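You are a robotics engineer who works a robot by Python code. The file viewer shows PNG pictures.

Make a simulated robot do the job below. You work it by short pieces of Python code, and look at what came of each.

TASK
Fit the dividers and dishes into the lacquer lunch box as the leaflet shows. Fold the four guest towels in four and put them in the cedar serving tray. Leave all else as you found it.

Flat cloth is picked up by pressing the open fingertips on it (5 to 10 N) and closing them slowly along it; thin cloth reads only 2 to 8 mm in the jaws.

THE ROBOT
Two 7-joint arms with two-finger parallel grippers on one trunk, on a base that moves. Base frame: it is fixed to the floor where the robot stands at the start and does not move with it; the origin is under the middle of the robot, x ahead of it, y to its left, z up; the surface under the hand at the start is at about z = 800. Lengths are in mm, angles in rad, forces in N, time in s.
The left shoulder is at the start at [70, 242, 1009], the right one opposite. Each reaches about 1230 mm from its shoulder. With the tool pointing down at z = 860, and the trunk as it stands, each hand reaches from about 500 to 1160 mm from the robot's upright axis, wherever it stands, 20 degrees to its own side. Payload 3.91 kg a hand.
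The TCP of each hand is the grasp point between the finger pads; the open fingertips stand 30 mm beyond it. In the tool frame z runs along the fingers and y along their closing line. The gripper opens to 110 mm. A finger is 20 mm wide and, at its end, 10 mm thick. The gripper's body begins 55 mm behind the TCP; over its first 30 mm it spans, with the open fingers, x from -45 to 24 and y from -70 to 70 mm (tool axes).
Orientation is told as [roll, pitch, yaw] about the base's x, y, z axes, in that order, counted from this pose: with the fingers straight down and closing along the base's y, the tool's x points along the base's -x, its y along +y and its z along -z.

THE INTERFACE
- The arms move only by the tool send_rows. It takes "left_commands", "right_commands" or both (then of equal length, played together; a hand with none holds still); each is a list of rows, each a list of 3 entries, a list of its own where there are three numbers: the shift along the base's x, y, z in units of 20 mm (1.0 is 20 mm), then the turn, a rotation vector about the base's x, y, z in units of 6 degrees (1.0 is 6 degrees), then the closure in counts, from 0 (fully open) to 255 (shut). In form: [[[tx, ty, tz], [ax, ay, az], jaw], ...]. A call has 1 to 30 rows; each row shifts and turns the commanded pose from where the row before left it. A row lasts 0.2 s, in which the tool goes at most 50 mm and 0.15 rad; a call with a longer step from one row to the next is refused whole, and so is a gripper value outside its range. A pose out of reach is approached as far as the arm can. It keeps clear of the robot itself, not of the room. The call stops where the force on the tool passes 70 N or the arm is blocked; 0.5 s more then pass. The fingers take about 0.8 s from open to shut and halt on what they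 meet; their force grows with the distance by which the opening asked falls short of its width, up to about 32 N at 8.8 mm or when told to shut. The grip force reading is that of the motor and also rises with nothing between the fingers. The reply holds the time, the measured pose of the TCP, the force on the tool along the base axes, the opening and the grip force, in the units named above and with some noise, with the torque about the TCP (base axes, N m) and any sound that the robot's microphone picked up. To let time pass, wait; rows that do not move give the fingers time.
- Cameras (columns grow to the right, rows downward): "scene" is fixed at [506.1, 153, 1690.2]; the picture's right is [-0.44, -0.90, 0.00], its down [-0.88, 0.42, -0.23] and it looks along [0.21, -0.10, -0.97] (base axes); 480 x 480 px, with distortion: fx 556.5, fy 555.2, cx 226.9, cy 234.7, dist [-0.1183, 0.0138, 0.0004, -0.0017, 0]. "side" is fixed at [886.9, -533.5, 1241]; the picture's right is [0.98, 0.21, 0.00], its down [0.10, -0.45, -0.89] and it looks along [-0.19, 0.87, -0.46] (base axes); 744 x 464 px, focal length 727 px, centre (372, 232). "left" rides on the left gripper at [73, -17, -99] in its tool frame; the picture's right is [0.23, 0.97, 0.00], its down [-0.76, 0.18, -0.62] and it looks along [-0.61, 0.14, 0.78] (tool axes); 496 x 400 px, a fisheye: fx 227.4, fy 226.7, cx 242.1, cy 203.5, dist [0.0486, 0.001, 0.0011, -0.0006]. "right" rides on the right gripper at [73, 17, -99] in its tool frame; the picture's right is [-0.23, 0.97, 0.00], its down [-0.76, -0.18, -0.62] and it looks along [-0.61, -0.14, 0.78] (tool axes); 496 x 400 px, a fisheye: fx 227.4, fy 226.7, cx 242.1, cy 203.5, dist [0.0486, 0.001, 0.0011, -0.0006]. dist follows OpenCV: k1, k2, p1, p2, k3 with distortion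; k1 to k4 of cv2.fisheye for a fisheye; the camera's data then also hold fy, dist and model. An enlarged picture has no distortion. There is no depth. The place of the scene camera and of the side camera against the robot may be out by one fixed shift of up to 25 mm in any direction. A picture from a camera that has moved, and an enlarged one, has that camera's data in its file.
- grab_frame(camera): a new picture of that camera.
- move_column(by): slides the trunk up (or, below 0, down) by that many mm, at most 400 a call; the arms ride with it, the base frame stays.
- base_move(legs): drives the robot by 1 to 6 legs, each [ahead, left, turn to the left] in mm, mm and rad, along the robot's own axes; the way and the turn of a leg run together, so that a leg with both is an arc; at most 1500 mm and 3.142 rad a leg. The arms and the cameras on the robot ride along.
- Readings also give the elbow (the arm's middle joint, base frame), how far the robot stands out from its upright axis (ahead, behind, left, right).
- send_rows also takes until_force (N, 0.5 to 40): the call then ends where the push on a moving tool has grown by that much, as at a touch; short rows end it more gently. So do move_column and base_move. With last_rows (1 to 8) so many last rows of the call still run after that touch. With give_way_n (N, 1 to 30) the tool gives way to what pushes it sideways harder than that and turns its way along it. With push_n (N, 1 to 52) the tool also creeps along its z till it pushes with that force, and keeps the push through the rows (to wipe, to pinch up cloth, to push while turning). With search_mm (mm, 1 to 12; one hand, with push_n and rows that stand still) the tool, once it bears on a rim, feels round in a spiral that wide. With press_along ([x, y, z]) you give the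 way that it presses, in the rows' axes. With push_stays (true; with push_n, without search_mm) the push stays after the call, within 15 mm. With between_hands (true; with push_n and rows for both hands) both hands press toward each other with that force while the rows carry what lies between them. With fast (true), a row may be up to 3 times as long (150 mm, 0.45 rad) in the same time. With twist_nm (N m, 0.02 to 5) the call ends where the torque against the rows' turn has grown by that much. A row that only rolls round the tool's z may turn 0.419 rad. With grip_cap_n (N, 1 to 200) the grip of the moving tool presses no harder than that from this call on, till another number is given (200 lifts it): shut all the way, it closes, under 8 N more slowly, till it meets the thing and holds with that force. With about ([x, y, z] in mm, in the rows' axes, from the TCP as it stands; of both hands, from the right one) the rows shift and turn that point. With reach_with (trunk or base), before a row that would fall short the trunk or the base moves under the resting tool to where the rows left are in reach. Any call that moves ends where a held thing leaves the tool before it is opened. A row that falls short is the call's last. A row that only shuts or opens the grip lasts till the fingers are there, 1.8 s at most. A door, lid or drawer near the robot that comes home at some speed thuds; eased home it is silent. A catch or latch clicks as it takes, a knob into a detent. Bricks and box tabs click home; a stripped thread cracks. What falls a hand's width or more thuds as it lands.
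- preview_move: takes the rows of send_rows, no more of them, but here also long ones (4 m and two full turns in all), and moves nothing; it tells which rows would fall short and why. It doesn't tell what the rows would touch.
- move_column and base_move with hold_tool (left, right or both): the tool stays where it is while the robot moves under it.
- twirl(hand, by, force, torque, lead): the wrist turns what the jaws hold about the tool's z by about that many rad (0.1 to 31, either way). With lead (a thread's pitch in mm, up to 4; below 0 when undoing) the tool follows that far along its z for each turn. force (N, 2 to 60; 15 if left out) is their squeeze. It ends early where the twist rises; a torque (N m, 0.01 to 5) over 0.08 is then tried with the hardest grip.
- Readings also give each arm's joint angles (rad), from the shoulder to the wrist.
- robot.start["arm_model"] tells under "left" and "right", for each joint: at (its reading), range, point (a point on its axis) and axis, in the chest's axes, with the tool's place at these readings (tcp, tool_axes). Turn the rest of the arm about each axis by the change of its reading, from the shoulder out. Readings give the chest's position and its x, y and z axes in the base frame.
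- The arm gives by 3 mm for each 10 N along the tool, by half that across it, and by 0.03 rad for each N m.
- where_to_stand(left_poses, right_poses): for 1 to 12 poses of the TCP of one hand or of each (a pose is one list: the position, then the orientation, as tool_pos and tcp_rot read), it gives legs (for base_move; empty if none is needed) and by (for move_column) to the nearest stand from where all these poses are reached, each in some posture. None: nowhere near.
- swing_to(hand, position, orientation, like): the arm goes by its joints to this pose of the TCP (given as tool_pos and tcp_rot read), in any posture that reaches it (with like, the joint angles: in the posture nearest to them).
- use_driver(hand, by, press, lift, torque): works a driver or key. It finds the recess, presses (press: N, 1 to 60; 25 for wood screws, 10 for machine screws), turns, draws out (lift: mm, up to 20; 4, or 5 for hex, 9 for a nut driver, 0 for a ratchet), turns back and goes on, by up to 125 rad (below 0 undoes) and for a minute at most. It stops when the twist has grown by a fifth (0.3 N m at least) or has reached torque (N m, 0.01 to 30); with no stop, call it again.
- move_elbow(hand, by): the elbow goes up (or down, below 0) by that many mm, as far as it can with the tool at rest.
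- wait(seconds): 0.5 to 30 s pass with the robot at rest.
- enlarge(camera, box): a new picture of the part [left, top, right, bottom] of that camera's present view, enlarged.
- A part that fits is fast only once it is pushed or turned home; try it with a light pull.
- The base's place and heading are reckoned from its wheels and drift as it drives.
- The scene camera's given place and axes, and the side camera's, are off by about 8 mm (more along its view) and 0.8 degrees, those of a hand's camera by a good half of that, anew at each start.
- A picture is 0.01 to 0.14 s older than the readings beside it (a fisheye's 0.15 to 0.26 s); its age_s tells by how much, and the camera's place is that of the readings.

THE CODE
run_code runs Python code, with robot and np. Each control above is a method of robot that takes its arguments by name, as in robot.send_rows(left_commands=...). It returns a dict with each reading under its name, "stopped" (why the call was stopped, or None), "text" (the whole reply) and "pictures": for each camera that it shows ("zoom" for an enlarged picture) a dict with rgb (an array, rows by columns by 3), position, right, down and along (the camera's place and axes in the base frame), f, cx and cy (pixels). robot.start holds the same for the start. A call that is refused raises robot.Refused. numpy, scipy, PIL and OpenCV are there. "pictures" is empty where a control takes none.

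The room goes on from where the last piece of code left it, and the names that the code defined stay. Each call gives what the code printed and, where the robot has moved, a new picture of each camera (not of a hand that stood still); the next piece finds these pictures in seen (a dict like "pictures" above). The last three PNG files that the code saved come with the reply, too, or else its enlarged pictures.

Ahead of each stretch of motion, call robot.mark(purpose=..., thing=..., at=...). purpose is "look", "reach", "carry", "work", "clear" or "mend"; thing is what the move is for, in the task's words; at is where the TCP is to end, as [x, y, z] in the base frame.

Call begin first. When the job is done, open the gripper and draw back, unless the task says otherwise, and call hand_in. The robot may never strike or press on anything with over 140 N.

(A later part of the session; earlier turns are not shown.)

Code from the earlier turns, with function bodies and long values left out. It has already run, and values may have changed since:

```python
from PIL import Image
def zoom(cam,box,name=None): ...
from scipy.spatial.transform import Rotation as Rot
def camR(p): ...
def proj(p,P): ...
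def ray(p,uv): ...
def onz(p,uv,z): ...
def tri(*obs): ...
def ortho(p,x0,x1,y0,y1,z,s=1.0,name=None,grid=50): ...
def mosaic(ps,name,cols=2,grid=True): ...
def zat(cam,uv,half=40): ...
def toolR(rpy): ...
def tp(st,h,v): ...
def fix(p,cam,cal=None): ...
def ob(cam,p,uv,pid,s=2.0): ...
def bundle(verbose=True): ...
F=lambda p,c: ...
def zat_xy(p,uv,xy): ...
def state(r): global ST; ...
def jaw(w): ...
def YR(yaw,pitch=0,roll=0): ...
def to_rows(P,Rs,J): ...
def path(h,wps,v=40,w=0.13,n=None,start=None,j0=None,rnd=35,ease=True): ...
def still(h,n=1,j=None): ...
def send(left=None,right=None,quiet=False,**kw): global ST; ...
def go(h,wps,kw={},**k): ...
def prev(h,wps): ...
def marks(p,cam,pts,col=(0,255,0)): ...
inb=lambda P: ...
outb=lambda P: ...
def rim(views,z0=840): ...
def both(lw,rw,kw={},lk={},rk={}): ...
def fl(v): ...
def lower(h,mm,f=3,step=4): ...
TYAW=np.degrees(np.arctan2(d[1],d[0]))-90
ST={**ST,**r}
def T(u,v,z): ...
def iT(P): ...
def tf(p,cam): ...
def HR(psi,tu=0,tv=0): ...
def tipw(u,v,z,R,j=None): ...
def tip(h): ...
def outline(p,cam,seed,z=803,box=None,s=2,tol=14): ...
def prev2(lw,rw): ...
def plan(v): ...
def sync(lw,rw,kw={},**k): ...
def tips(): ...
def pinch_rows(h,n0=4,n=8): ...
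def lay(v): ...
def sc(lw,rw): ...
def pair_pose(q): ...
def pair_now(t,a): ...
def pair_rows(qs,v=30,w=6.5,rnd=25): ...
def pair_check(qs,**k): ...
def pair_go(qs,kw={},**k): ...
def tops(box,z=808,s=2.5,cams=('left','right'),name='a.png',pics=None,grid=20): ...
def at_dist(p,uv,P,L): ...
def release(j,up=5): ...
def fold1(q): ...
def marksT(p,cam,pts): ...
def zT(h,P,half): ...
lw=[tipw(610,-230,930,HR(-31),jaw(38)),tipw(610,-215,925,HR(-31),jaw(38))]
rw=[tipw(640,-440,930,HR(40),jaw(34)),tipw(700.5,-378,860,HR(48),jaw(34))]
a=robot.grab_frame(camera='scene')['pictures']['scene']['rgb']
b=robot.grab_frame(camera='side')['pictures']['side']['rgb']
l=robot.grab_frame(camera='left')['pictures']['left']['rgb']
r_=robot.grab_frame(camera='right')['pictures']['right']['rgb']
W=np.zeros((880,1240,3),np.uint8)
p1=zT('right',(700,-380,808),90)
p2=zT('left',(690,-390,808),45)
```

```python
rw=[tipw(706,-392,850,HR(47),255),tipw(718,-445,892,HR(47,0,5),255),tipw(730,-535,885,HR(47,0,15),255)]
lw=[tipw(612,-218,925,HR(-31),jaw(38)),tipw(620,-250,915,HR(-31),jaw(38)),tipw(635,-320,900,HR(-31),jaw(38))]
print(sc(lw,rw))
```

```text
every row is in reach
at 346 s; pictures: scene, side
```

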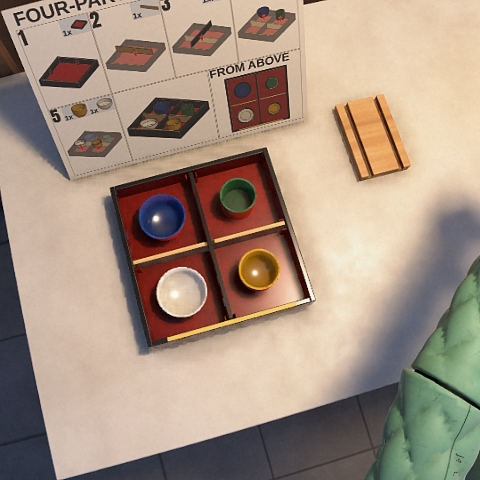

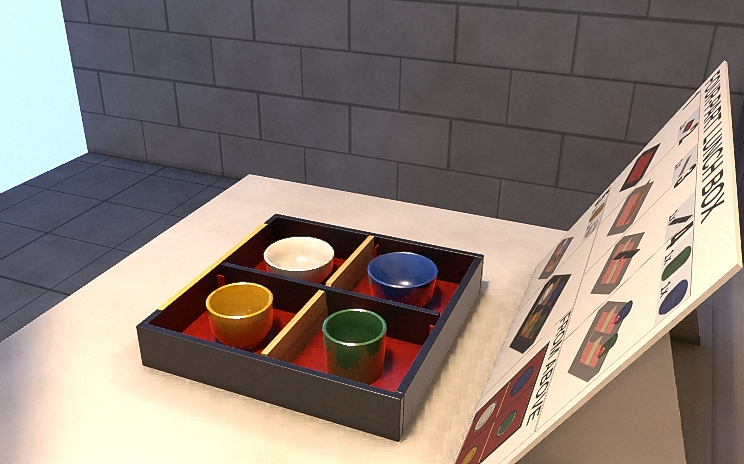

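```python
robot.mark(purpose='mend',thing='green guest towel',at=fl(rw[-1][0]))
sync(lw,rw,v=25); tips()
tops((490,820,-600,-300),z=806,s=2.8)
```

```text
left [ 567.5 -428.5  930.2] [  0.   -0.4 -41.2] F [-0.2, -0.1, 0.2] w 37.8 g 0.0
right [ 620.6 -664.9  911.3] [ 10.43 -10.89  35.41] F [-1.1, 0.3, -1.0] w 3.6 g 32.0
 t 349.6 stopped None ["left joints allow a turn about the tool's z of: [3.316, -2.618]", "right joints allow a turn about the tool's z of: [6.283, -0.175]"]
 tip left [ 635.12 -320.29  900.2 ]
 tip right [ 729.44 -535.51  882.33]
at 350 s; pictures: scene, right, left, side, a.png
```

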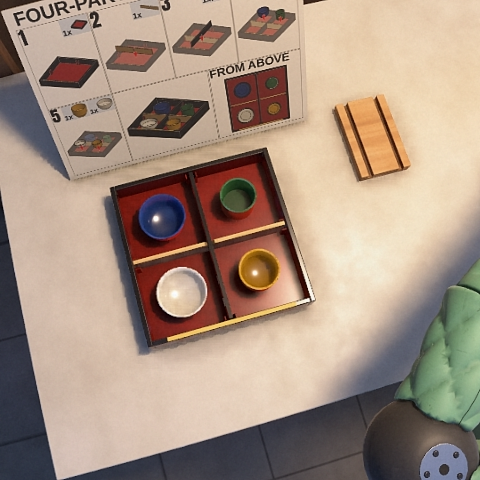

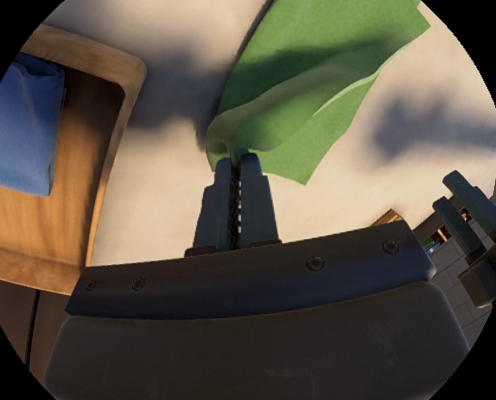

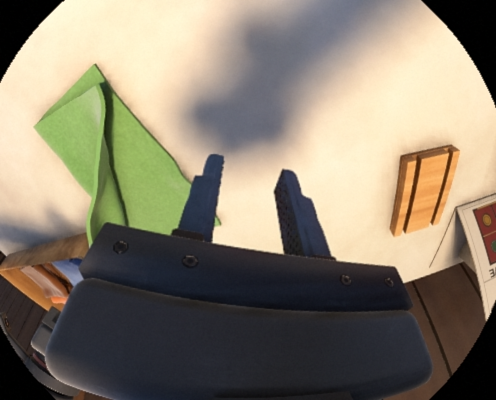

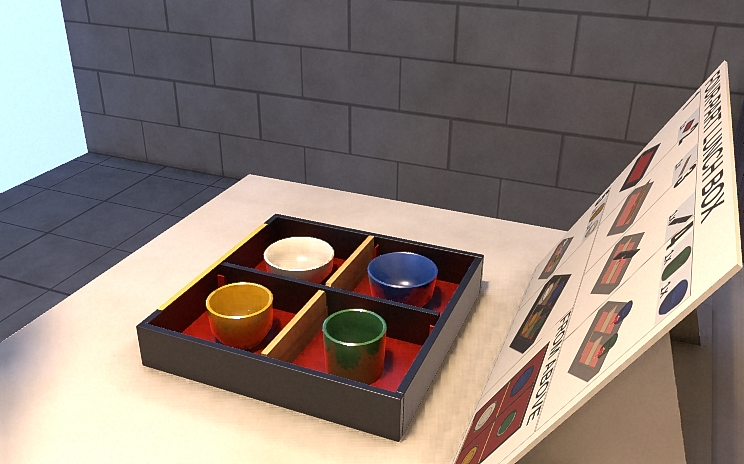

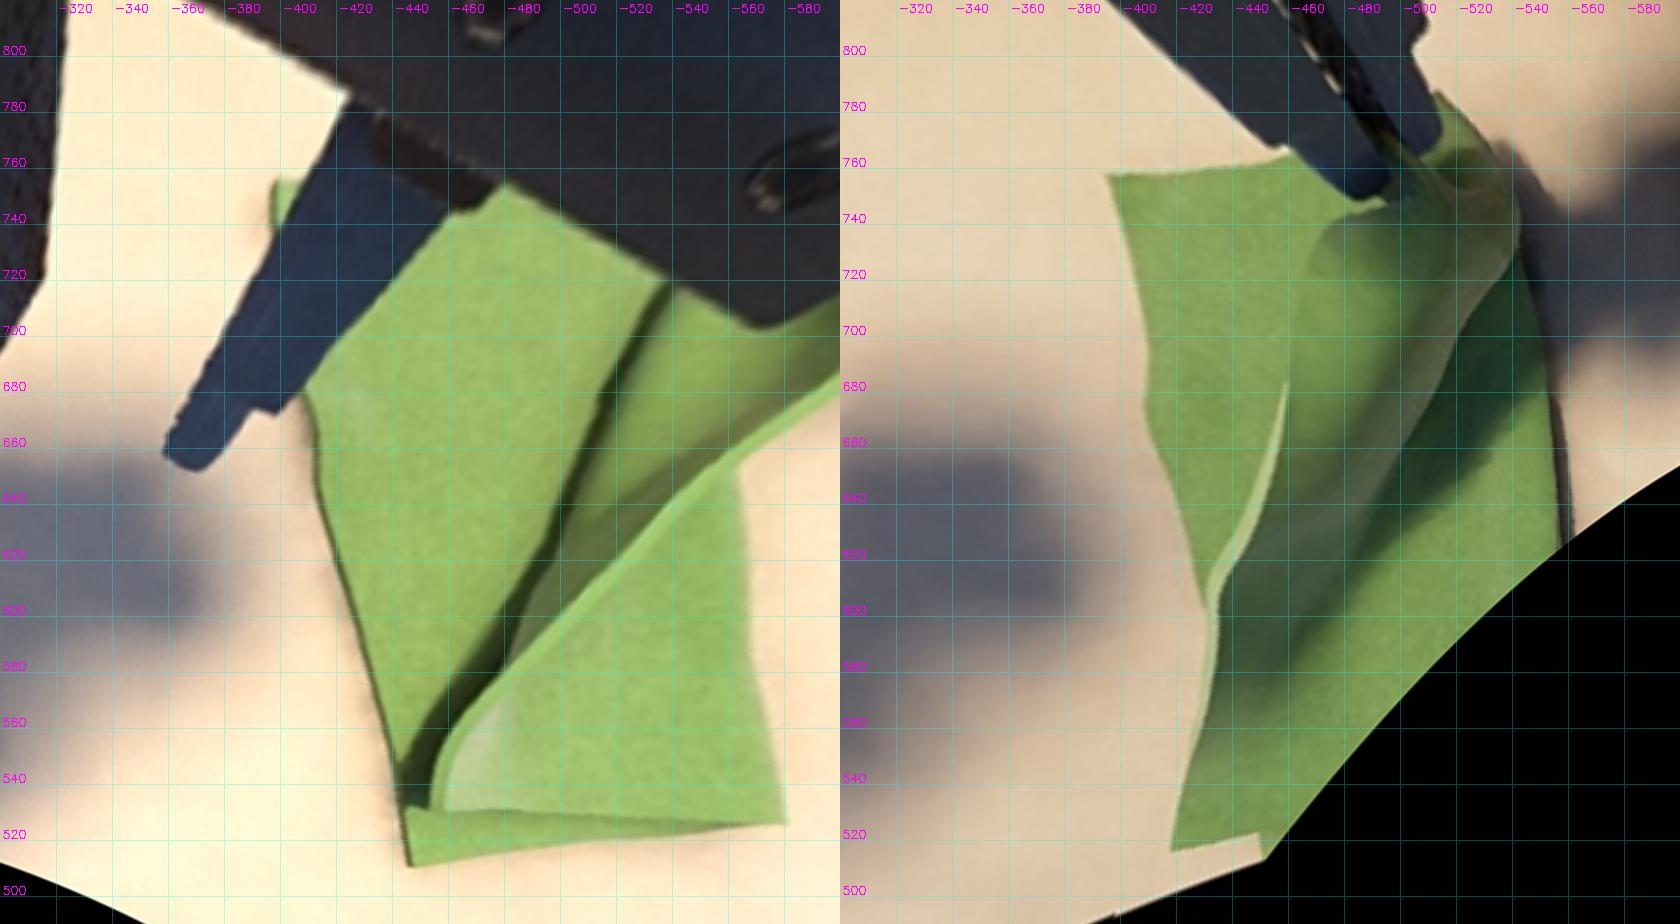

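```python
pL=zT('left',(522,-445,812),28); pR=zT('right',(522,-440,812),40)
pL2=zT('left',(640,-480,812),85); pR2=zT('right',(720,-450,812),80)
mosaic([pL,pR,pL2,pR2],'a.png')
print(pL['rgb'].shape)
```

```text
(496, 496, 3)
at 350 s; pictures: a.png
```

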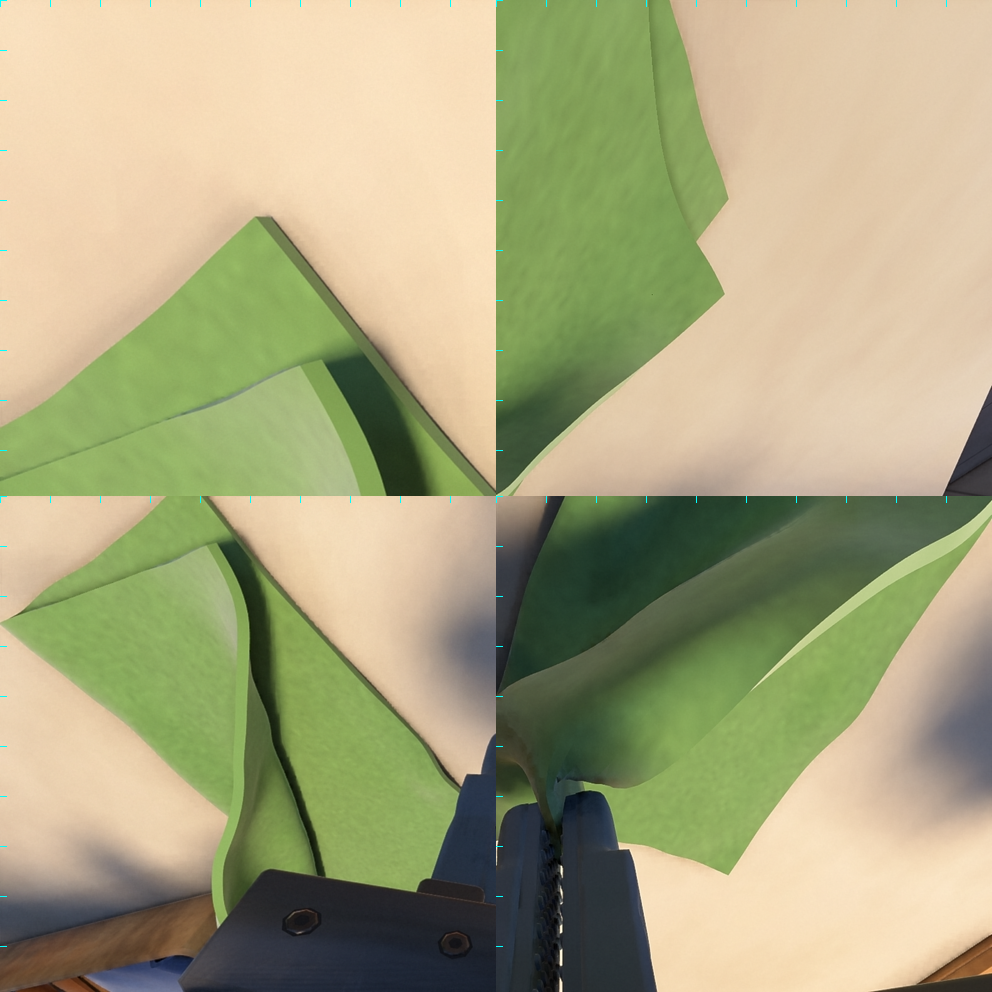

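```python
A=tf(pL,'left');B=tf(pR,'right');A2=tf(pL2,'left');B2=tf(pR2,'right')
print('X tail',tri((A,(257,217)),(B,(728-496,199))))
print('Y tail',tri((A,(302,366)),(B,(724-496,294))))
for z in (804,806,810): print(z,'X head',onz(B2,(728-496,874-496),z),'X head edge',onz(B2,(625-496,843-496),z),'kink',onz(B2,(862-496,712-496),z),'fold tail',onz(A2,(1,622-496),z))
```

```text
X tail (array([ 510.27, -448.45,  803.64]), [0.4, 0.4])
Y tail (array([ 534.52, -440.97,  829.29]), [0.3, 0.3])
804 X head [ 758.88 -391.71  804.  ] X head edge [ 765.93 -455.76  804.  ] kink [ 668.24 -405.41  804.  ] fold tail [ 525.44 -582.59  804.  ]
806 X head [ 757.92 -394.    806.  ] X head edge [ 764.89 -457.37  806.  ] kink [ 668.24 -407.55  806.  ] fold tail [ 525.73 -580.09  806.  ]
810 X head [ 755.99 -398.57  810.  ] X head edge [ 762.81 -460.58  810.  ] kink [ 668.23 -411.83  810.  ] fold tail [ 526.31 -575.1   810.  ]
at 350 s; pictures: none, as the robot has not moved
```

```python
def curve_tri(P,cp,Q,cq):
    cq=np.array(cq,float); s=np.linspace(0,len(cq)-1,300); Cq=np.stack([np.interp(s,np.arange(len(cq)),cq[:,k]) for k in (0,1)],1)
    for uv in cp:
        best=min(((tri((P,uv),(Q,tuple(c)))) for c in Cq),key=lambda t:t[1][0]); print(uv,best[0].round(1),best[1])
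print('side edge')
curve_tri(A,[(302,366),(322,400),(340,440),(357,494)],B,[(228,294),(180,335),(140,370),(100,402),(50,445),(0,494)])
print('tail edge')
curve_tri(A,[(302,366),(260,384),(200,409),(100,445),(2,478)],B,[(228,294),(201,243),(180,200),(165,150),(156,80),(153,0)])
print('far side edge')
curve_tri(A2,[(228,570-496),(237,620-496),(236,680-496),(233,760-496)],B2,[(494,500-496+10),(440,560-496),(390,590-496),(330,630-496),(255,690-496),(190,750-496)])
```

```text
side edge
(302, 366) [ 534.5 -441.   829.3] [0.3, 0.3]
(322, 400) [ 539.6 -441.9  829. ] [0.0, 0.0]
(340, 440) [ 545.8 -443.5  829.3] [0.0, 0.0]
(357, 494) [ 554.3 -446.4  830.5] [0.0, 0.0]
tail edge
(302, 366) [ 534.1 -442.2  827.7] [0.0, 0.0]
(260, 384) [ 533.1 -457.2  820.6] [0.0, 0.0]
(200, 409) [ 531.8 -478.6  812.1] [0.0, 0.0]
(100, 445) [ 530.1 -507.3  808.5] [0.0, 0.0]
(2, 478) [ 531.1 -524.5  815.2] [2.1, 2.1]
far side edge
(228, 74) [ 573.7 -440.   815.5] [31.8, 31.8]
(237, 124) [ 583.7 -448.1  821.9] [24.6, 24.6]
(236, 184) [ 596.4 -460.6  834.2] [16.7, 16.7]
(233, 264) [ 614.2 -477.7  853.4] [5.8, 5.8]
at 350 s; pictures: none, as the robot has not moved
```

```python
def HL(psi,a): return YR(TYAW+psi)*Rot.from_euler('x',a,degrees=True)
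Rg=HL(-12,-35)
wl=[tipw(575,-385,885,HL(-16,-27),jaw(30)),tipw(552,-436,850,Rg,jaw(28))]
wl2=[tipw(547.5,-456.7,820.5,Rg,jaw(28))]
print(sc(wl+wl2+[tipw(529,-461,815,HL(11,-35),255)],[(np.array(ST['right_tool_pos']),Rot.from_euler('xyz',ST['right_tcp_rot']),255)]*3+[tipw(756,-420,812,HR(8),255)]))
```

```text
every row is in reach
at 350 s; pictures: scene, side
```

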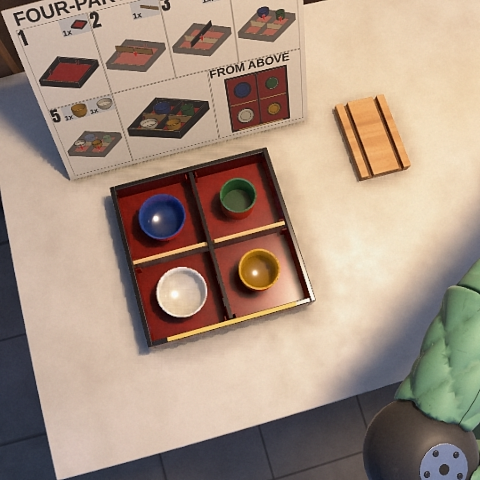

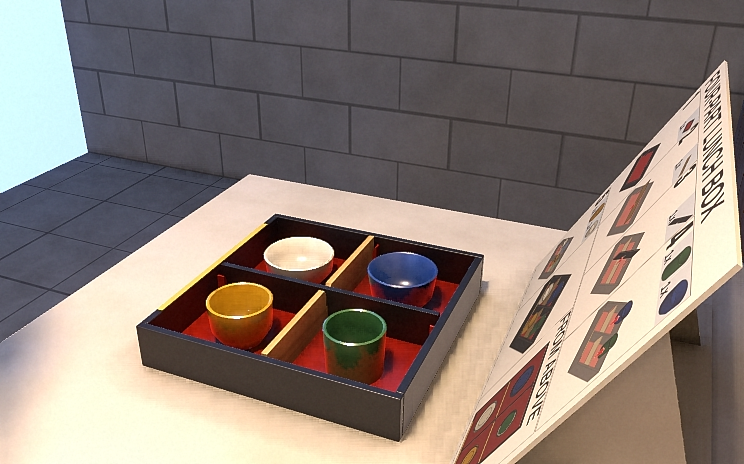

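```python
robot.mark(purpose='mend',thing='green guest towel',at=fl(wl2[-1][0]))
go('left',wl+wl2,v=25,rnd=20); tips()
p1=zT('left',(547,-452,822),60); p2=zT('right',(545,-450,825),45)
mosaic([p1,p2],'a.png')
```

```text
left [ 463.4 -531.1  844.9] [-34.89   0.29 -22.23] F [-0.2, -0.2, 1.0] w 28.1 g 0.1
 t 352.4 stopped None ["left joints allow a turn about the tool's z of: [3.84, -2.269]"]
 tip left [ 547.18 -456.5   820.29]
 tip right [ 730.13 -535.4   881.72]
at 352 s; pictures: scene, left, side, a.png
```

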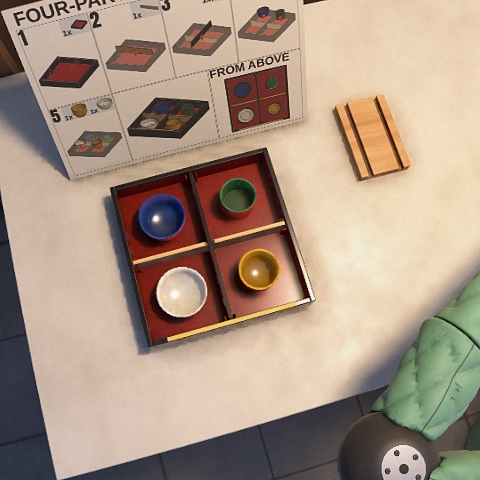

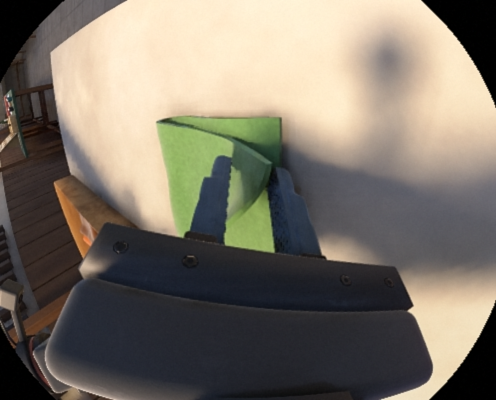

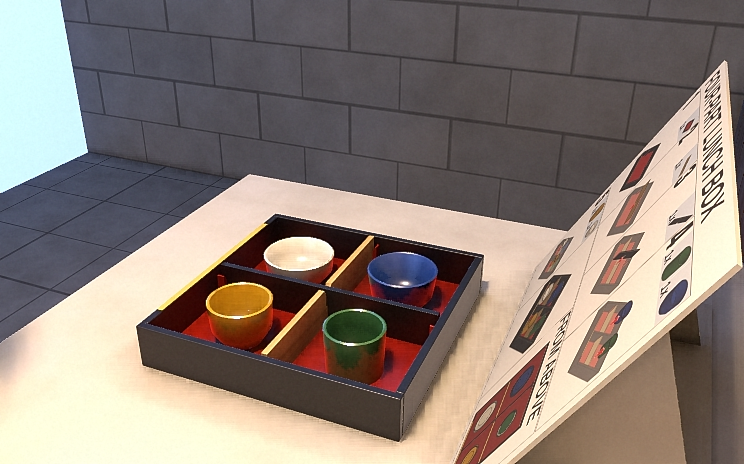

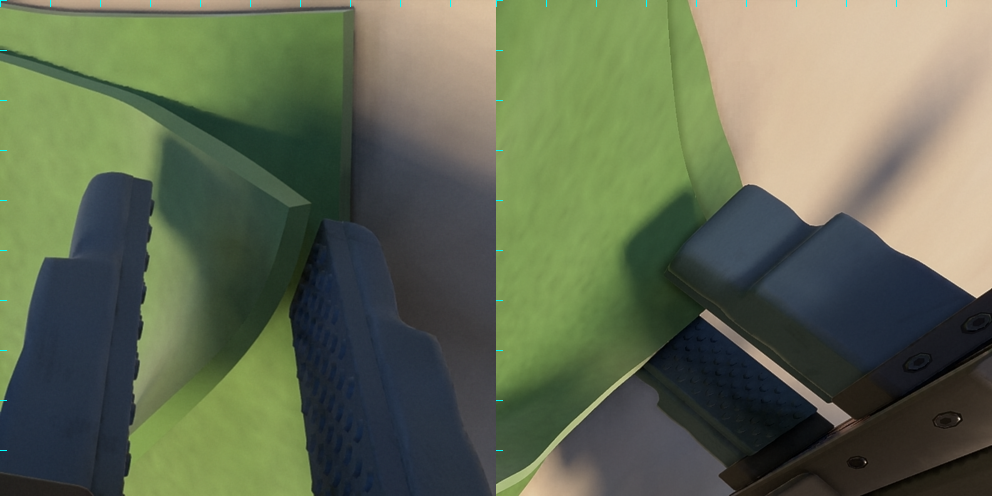

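```python
send(left=pinch_rows('left',0,4)+still('left',1,255))
print(ST['left_width'])
if ST['left_width']>1.5:
    lw=[tipw(545,-456,826,HL(-6,-35),255),tipw(536,-458,826,HL(4,-35),255),tipw(529.5,-460.5,818,HL(11,-35),255)]
    rw=[tipw(742,-480,876,HR(32,0,8),255),tipw(753,-432,846,HR(14,0,0),255),tipw(756,-420,820,HR(8),255)]
    robot.mark(purpose='mend',thing='green guest towel',at=fl(rw[-1][0]))
    sync(lw,rw,v=16,rnd=20); tips()
    tops((480,800,-620,-350),z=807,s=3)
```

```text
left [ 463.7 -530.8  845.5] [-35.18   0.52 -22.17] F [-0.2, 0.0, 0.8] w 2.9 g 23.8
 t 354.0 stopped None ["left joints allow a turn about the tool's z of: [3.84, -2.269]"]
2.9
left [ 438.  -530.2  841.9] [-34.89  -0.29   0.69] F [0.0, 0.2, 0.9] w 2.9 g 23.9
right [ 667.8 -547.8  849.5] [-0.29 -0.23 -1.78] F [-0.4, 0.4, 0.0] w 3.6 g 32.7
 t 356.8 stopped None ["left joints allow a turn about the tool's z of: [4.363, -1.571]", "right joints allow a turn about the tool's z of: [5.411, -0.873]"]
 tip left [ 529.09 -460.21  817.29]
 tip right [ 755.09 -419.77  819.5 ]
at 357 s; pictures: scene, right, left, side, a.png
```

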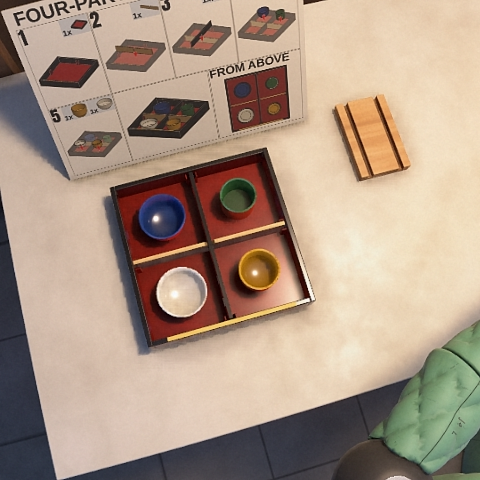

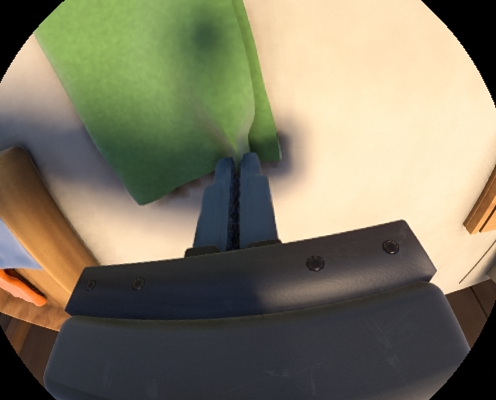

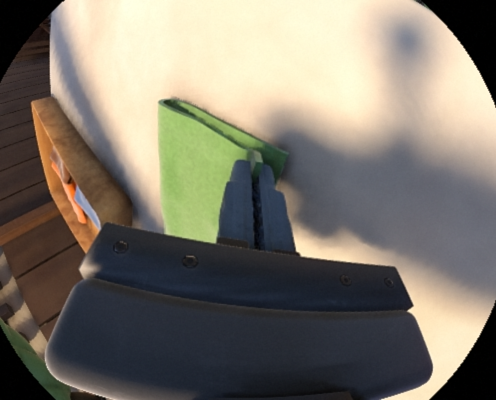

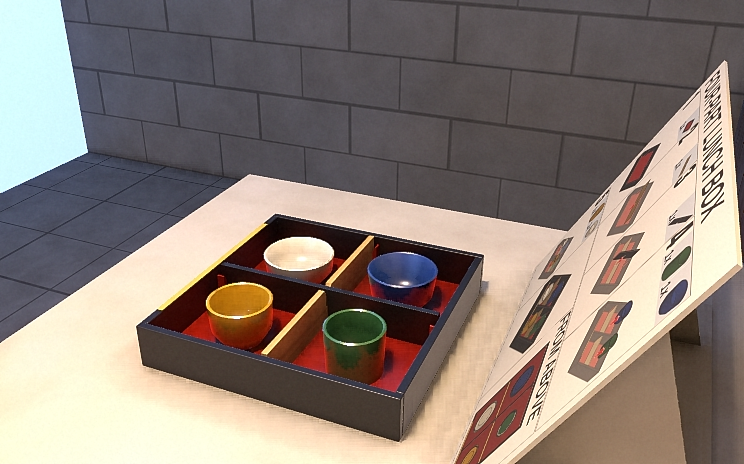

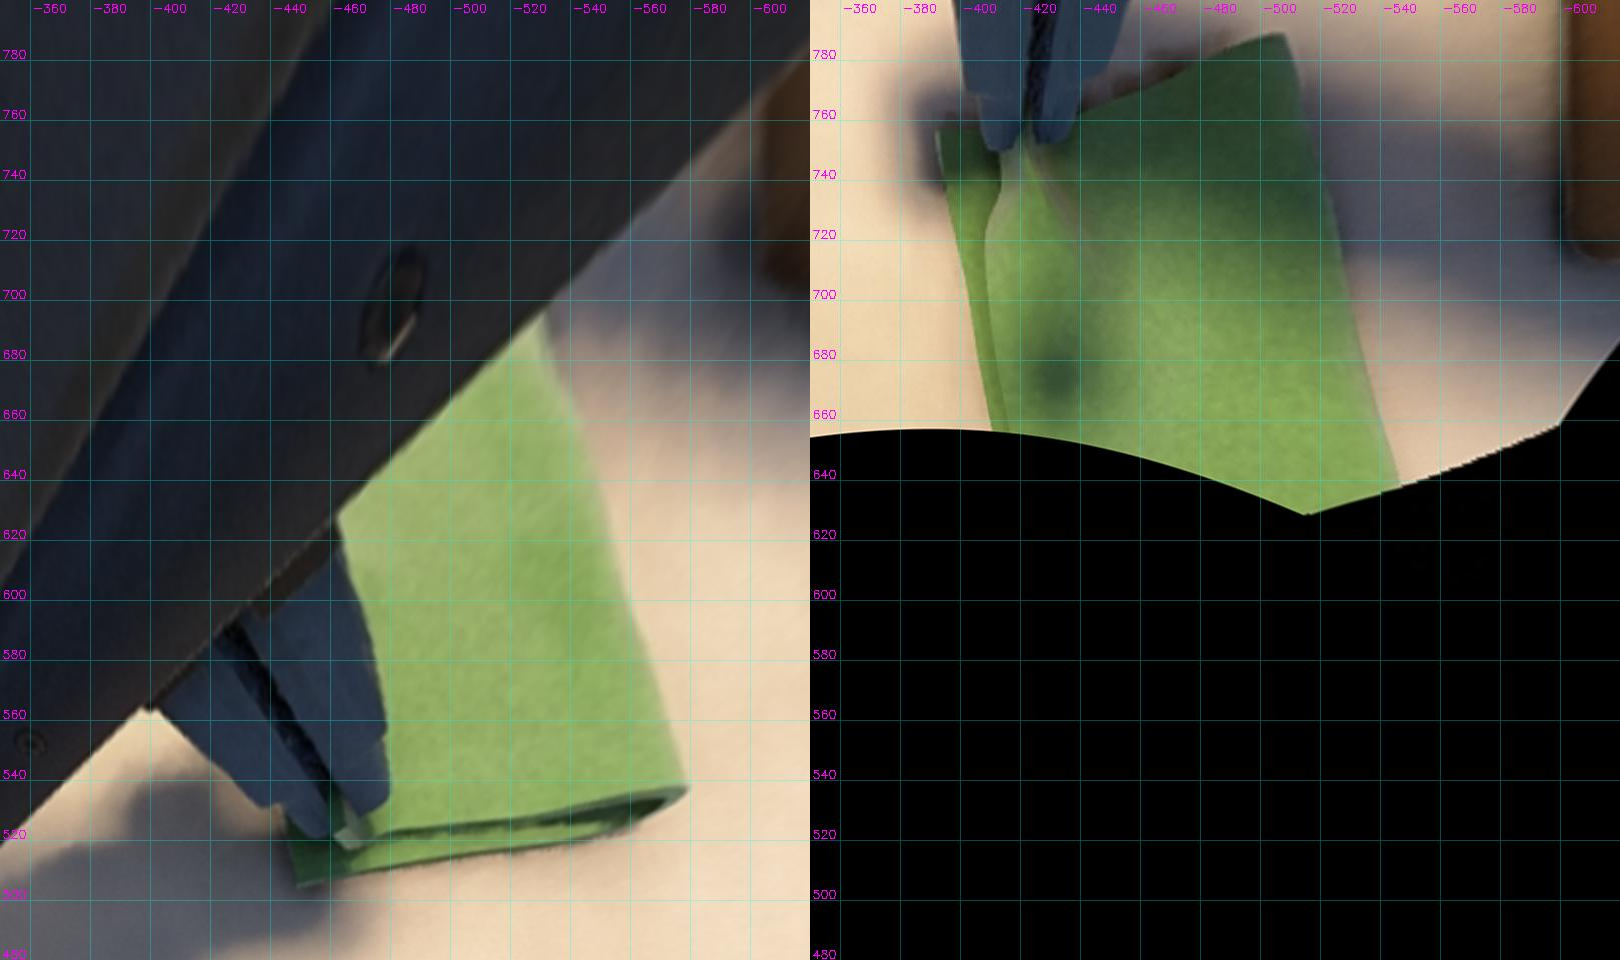

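```python
lw0=[tipw(526.5,-460.5,814.5,HL(12,-35),255)]; rw0=[tipw(755,-417,811,HR(10),255)]
qa=[642,-455,882,-25,190,6,0]; qb=[648,-476,882,-62,125,10,0]; qc=[650.5,-478.5,872,-77,88,10,0]
PA,PB,PC=map(pair_pose,(qa,qb,qc))
lw=[tipw(521,-436,848,HL(12,-33),jaw(26))]+[(P['left'][0],P['left'][1],jaw(w)) for P,w in((PA,40),(PB,56),(PC,56))]
rw=[tipw(755,-417,850,HR(10),jaw(36))]+[(P['right'][0],P['right'][1],jaw(w)) for P,w in((PA,45),(PB,56),(PC,56))]
print(sc(lw0+lw,rw0+rw))
```

```text
every row is in reach
at 357 s; pictures: scene, side
```

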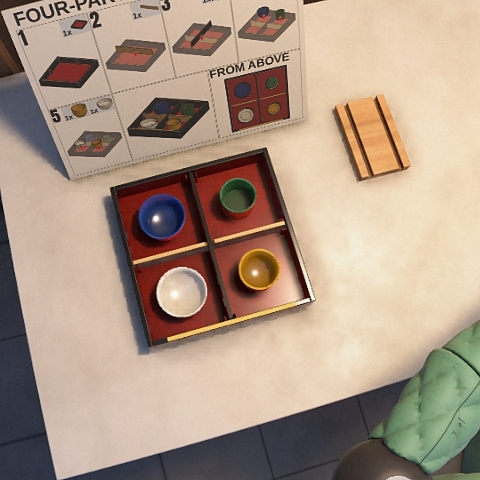

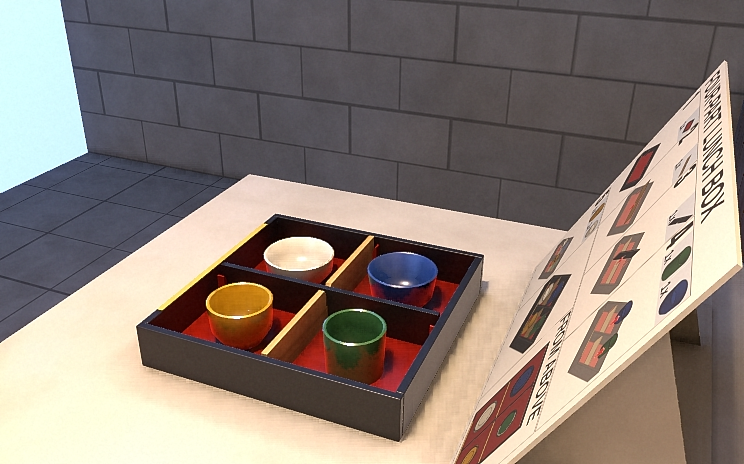

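```python
robot.mark(purpose='mend',thing='green guest towel',at=fl(rw0[-1][0]))
L=path('left',lw0,v=10,n=2); R_=path('right',rw0,v=10,n=2)
L+= [[[0,0,0],[0,0,0],int(jaw(18))]]*3; R_+=[[[0,0,0],[0,0,0],int(jaw(20))],[[0,0,0],[0,0,0],int(jaw(34))],[[0,0,0],[0,0,0],int(jaw(34))]]
send(left=L,right=R_)
robot.mark(purpose='reach',thing='green guest towel',at=fl(rw[-1][0]))
sync(lw,rw,v=28,rnd=22); tips()
tops((470,820,-620,-340),z=808,s=2.8)
```

```text
left [ 435.5 -530.3  839.3] [-35.01  -0.29   1.38] F [-0.3, -0.1, 1.3] w 18.0 g 0.1
right [ 668.8 -545.4  842. ] [ 0.29  0.29 -0.57] F [-0.4, 0.3, -0.1] w 34.6 g 0.1
 t 358.1 stopped None ["left joints allow a turn about the tool's z of: [4.363, -1.571]", "right joints allow a turn about the tool's z of: [5.411, -0.873]"]
left [ 552.2 -537.9  900.9] [ -0.11 -10.2  -86.92] F [-0.2, 0.2, 0.3] w 56.9 g 0.1
right [ 557. -637.  901.] [  0.     9.8  -87.38] F [-0.6, 0.3, -0.7] w 56.5 g 0.1
 t 362.0 stopped None ["left joints allow a turn about the tool's z of: [2.793, -3.491]", "right joints allow a turn about the tool's z of: [4.014, -2.443]"]
 tip left [ 640.61 -435.74  871.37]
 tip right [ 660.73 -522.23  871.44]
at 362 s; pictures: scene, right, left, side, a.png
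```

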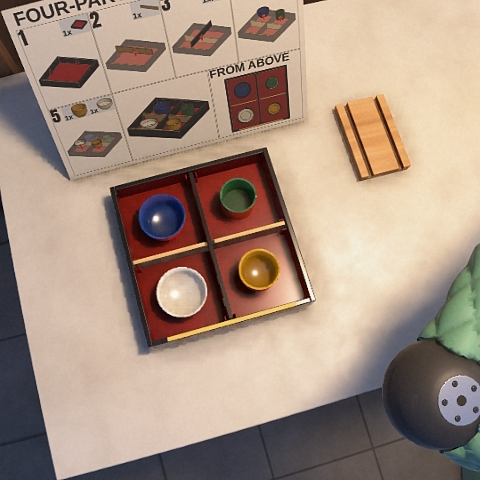

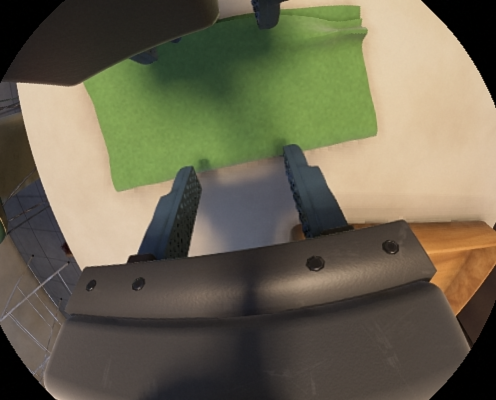

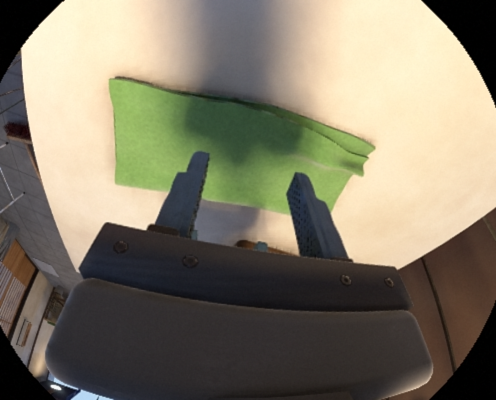

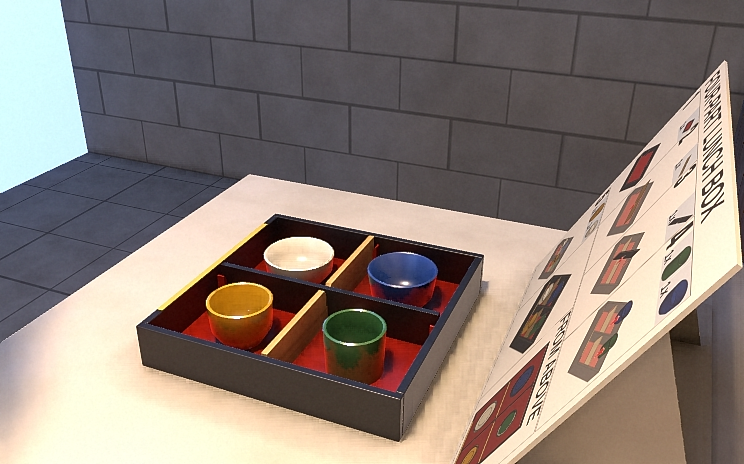

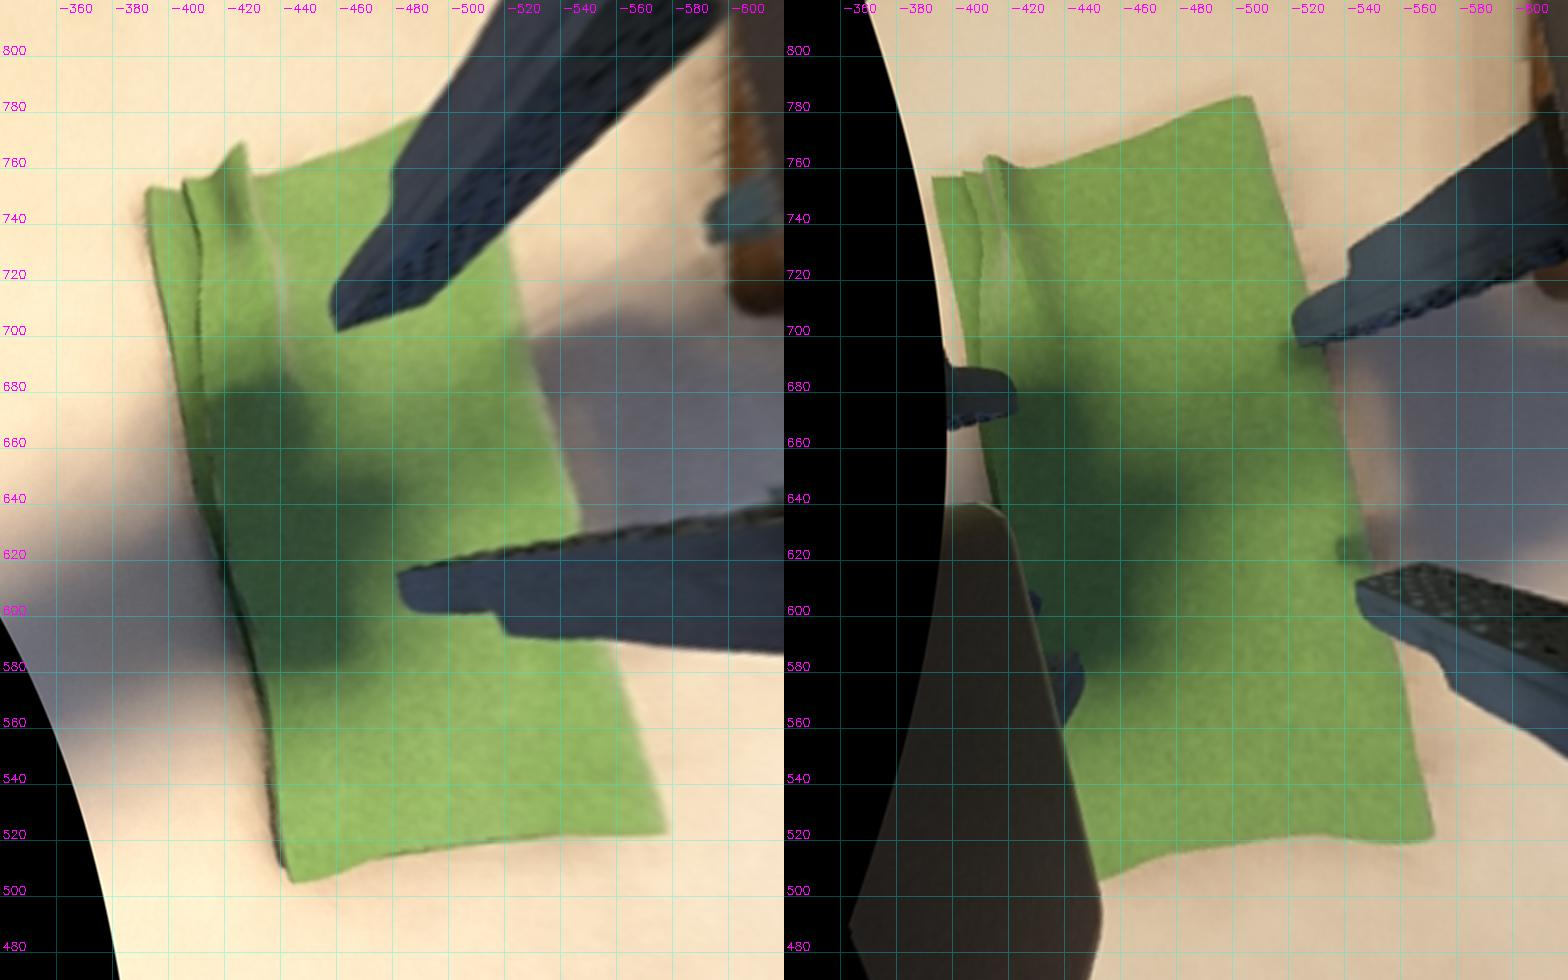

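```python
q=[648.5,-477.5,816,-78.5,84,10,0,jaw(56)]
robot.mark(purpose='reach',thing='green guest towel',at=fl(pair_pose(q)['right'][0]))
pair_go([pair_now(10,0),q],v=22)
robot.mark(purpose='work',thing='green guest towel',at=fl(pair_pose(q)['right'][0]))
send(left=pinch_rows('left',3,8),right=pinch_rows('right',3,8),push_n=7); tips()
p1=zT('left',(640,-430,808),100); p2=zT('right',(655,-510,808),100)
mosaic([p1,p2],'a.png')
```

```text
left [ 551.5 -539.   845.5] [ -0.11  -9.91 -88.69] F [-0.2, 0.1, 0.1] w 56.9 g 0.2
right [ 553.4 -632.8  845.7] [ -0.17  10.03 -88.92] F [-0.8, 0.3, -0.7] w 53.6 g 0.0
 t 363.9 stopped None ["left joints allow a turn about the tool's z of: [2.618, -3.316]", "right joints allow a turn about the tool's z of: [4.014, -2.443]"]
 tip left [ 639.93 -436.84  815.95]
 tip right [ 656.46 -518.61  816.16]
left [ 551.6 -541.   837.1] [  0.11  -9.91 -88.92] F [0.0, -0.7, 8.2] w 9.4 g 32.0
right [ 553.3 -630.4  837.2] [  0.17   9.8  -88.69] F [-1.0, 0.0, 7.3] w 8.3 g 29.4
 t 367.1 stopped None ["left joints allow a turn about the tool's z of: [2.618, -3.142]", "right joints allow a turn about the tool's z of: [4.014, -2.443]"]
 tip left [ 640.48 -438.77  807.55]
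 tip right [ 656.11 -516.35  807.64]
at 367 s; pictures: scene, right, left, side, a.png
```

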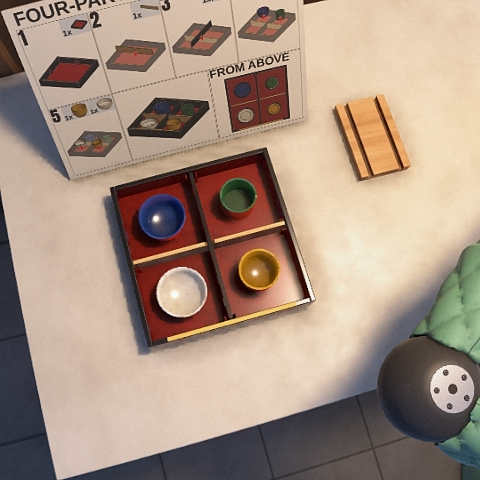

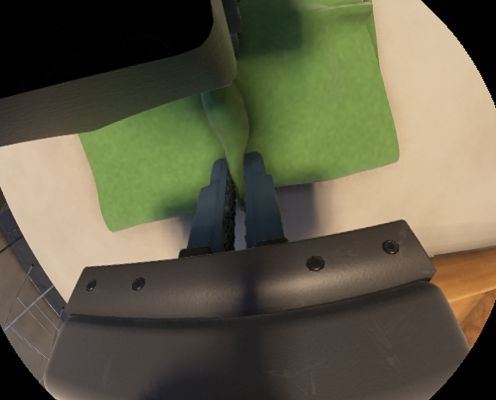

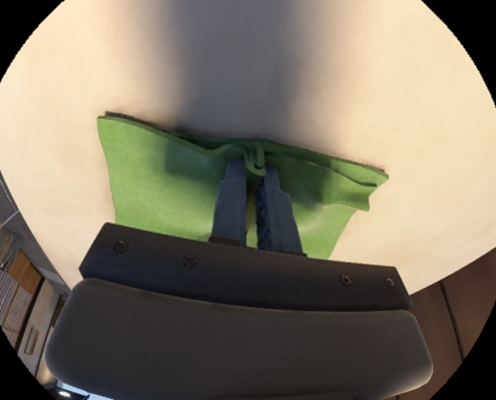

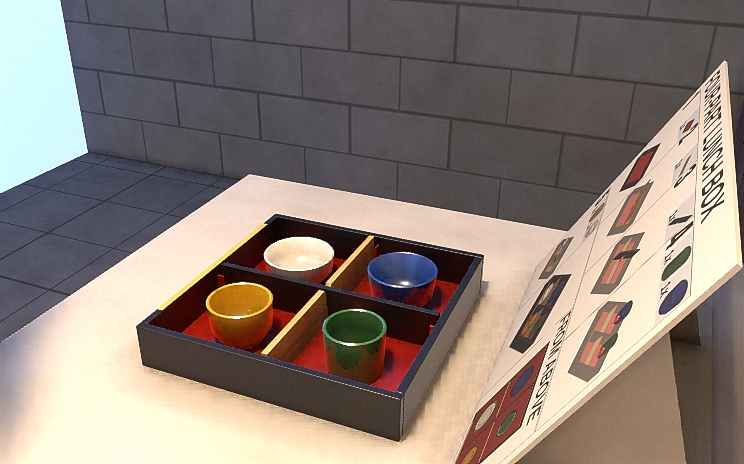

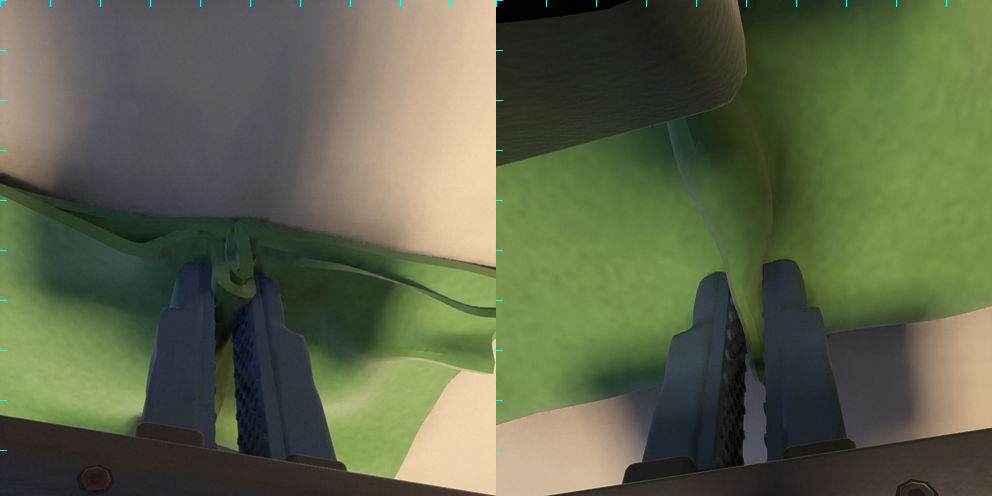

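```python
q0=pair_now(10,0); d=80
qs=[q0,[649,-478,850,-78.5,d,10,0,255],[652,-482,945,-80,d,10,0,255],[700,-570,992,-87,d,10,8,255],[800,-700,995,-90,d,10,20,255],[900,-730,985,-90,d,10,27,255],[975,-730,975,-90,d,10,30,255]]
print(q0); print(pair_check(qs,v=30))
```

```text
[np.float64(648.296088197748), np.float64(-477.5592894540458), np.float64(807.592777908264), np.float64(-78.6074624361206), np.float64(79.14669359363928), 10, 0, 255]
(21, 'every row is in reach')
at 367 s; pictures: scene, side
```

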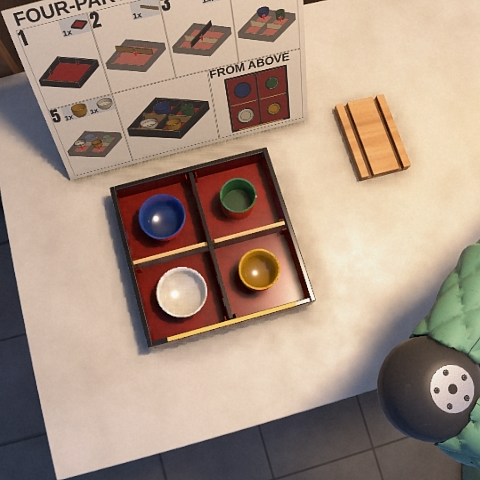

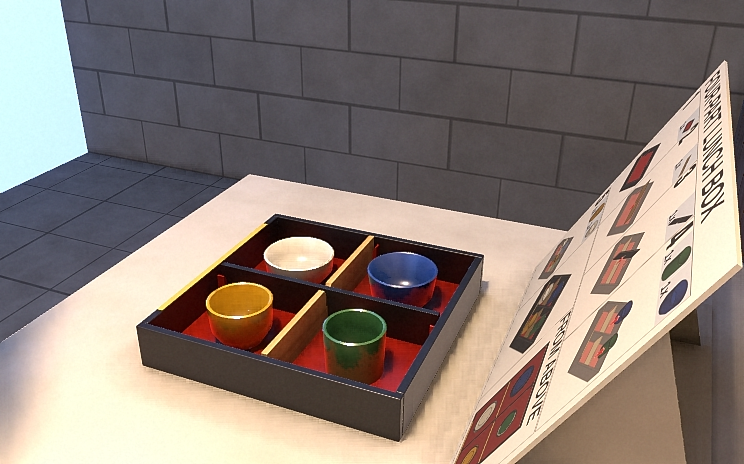

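```python
robot.mark(purpose='carry',thing='green guest towel',at=fl(pair_pose(qs[-1])['right'][0]))
pair_go(qs,v=26)
p1=zT('left',(975,-690,890),110); p2=zT('right',(975,-770,890),110)
mosaic([p1,p2],'a.png')
```

```text
left [ 822.9 -845.   996.6] [  30.31   -8.48 -105.2 ] F [-0.3, -0.3, -0.1] w 9.0 g 32.1
right [ 806.9 -934.1  996. ] [ 30.02   9.   -95.11] F [-0.2, 1.0, -0.3] w 7.9 g 28.0
 t 373.1 stopped None ["left joints allow a turn about the tool's z of: [2.269, -3.665]", "right joints allow a turn about the tool's z of: [4.014, -2.094]"]
 tip left [ 975.42 -689.44  970.98]
 tip right [ 975.43 -769.46  970.34]
at 374 s; pictures: scene, right, left, side, a.png
```

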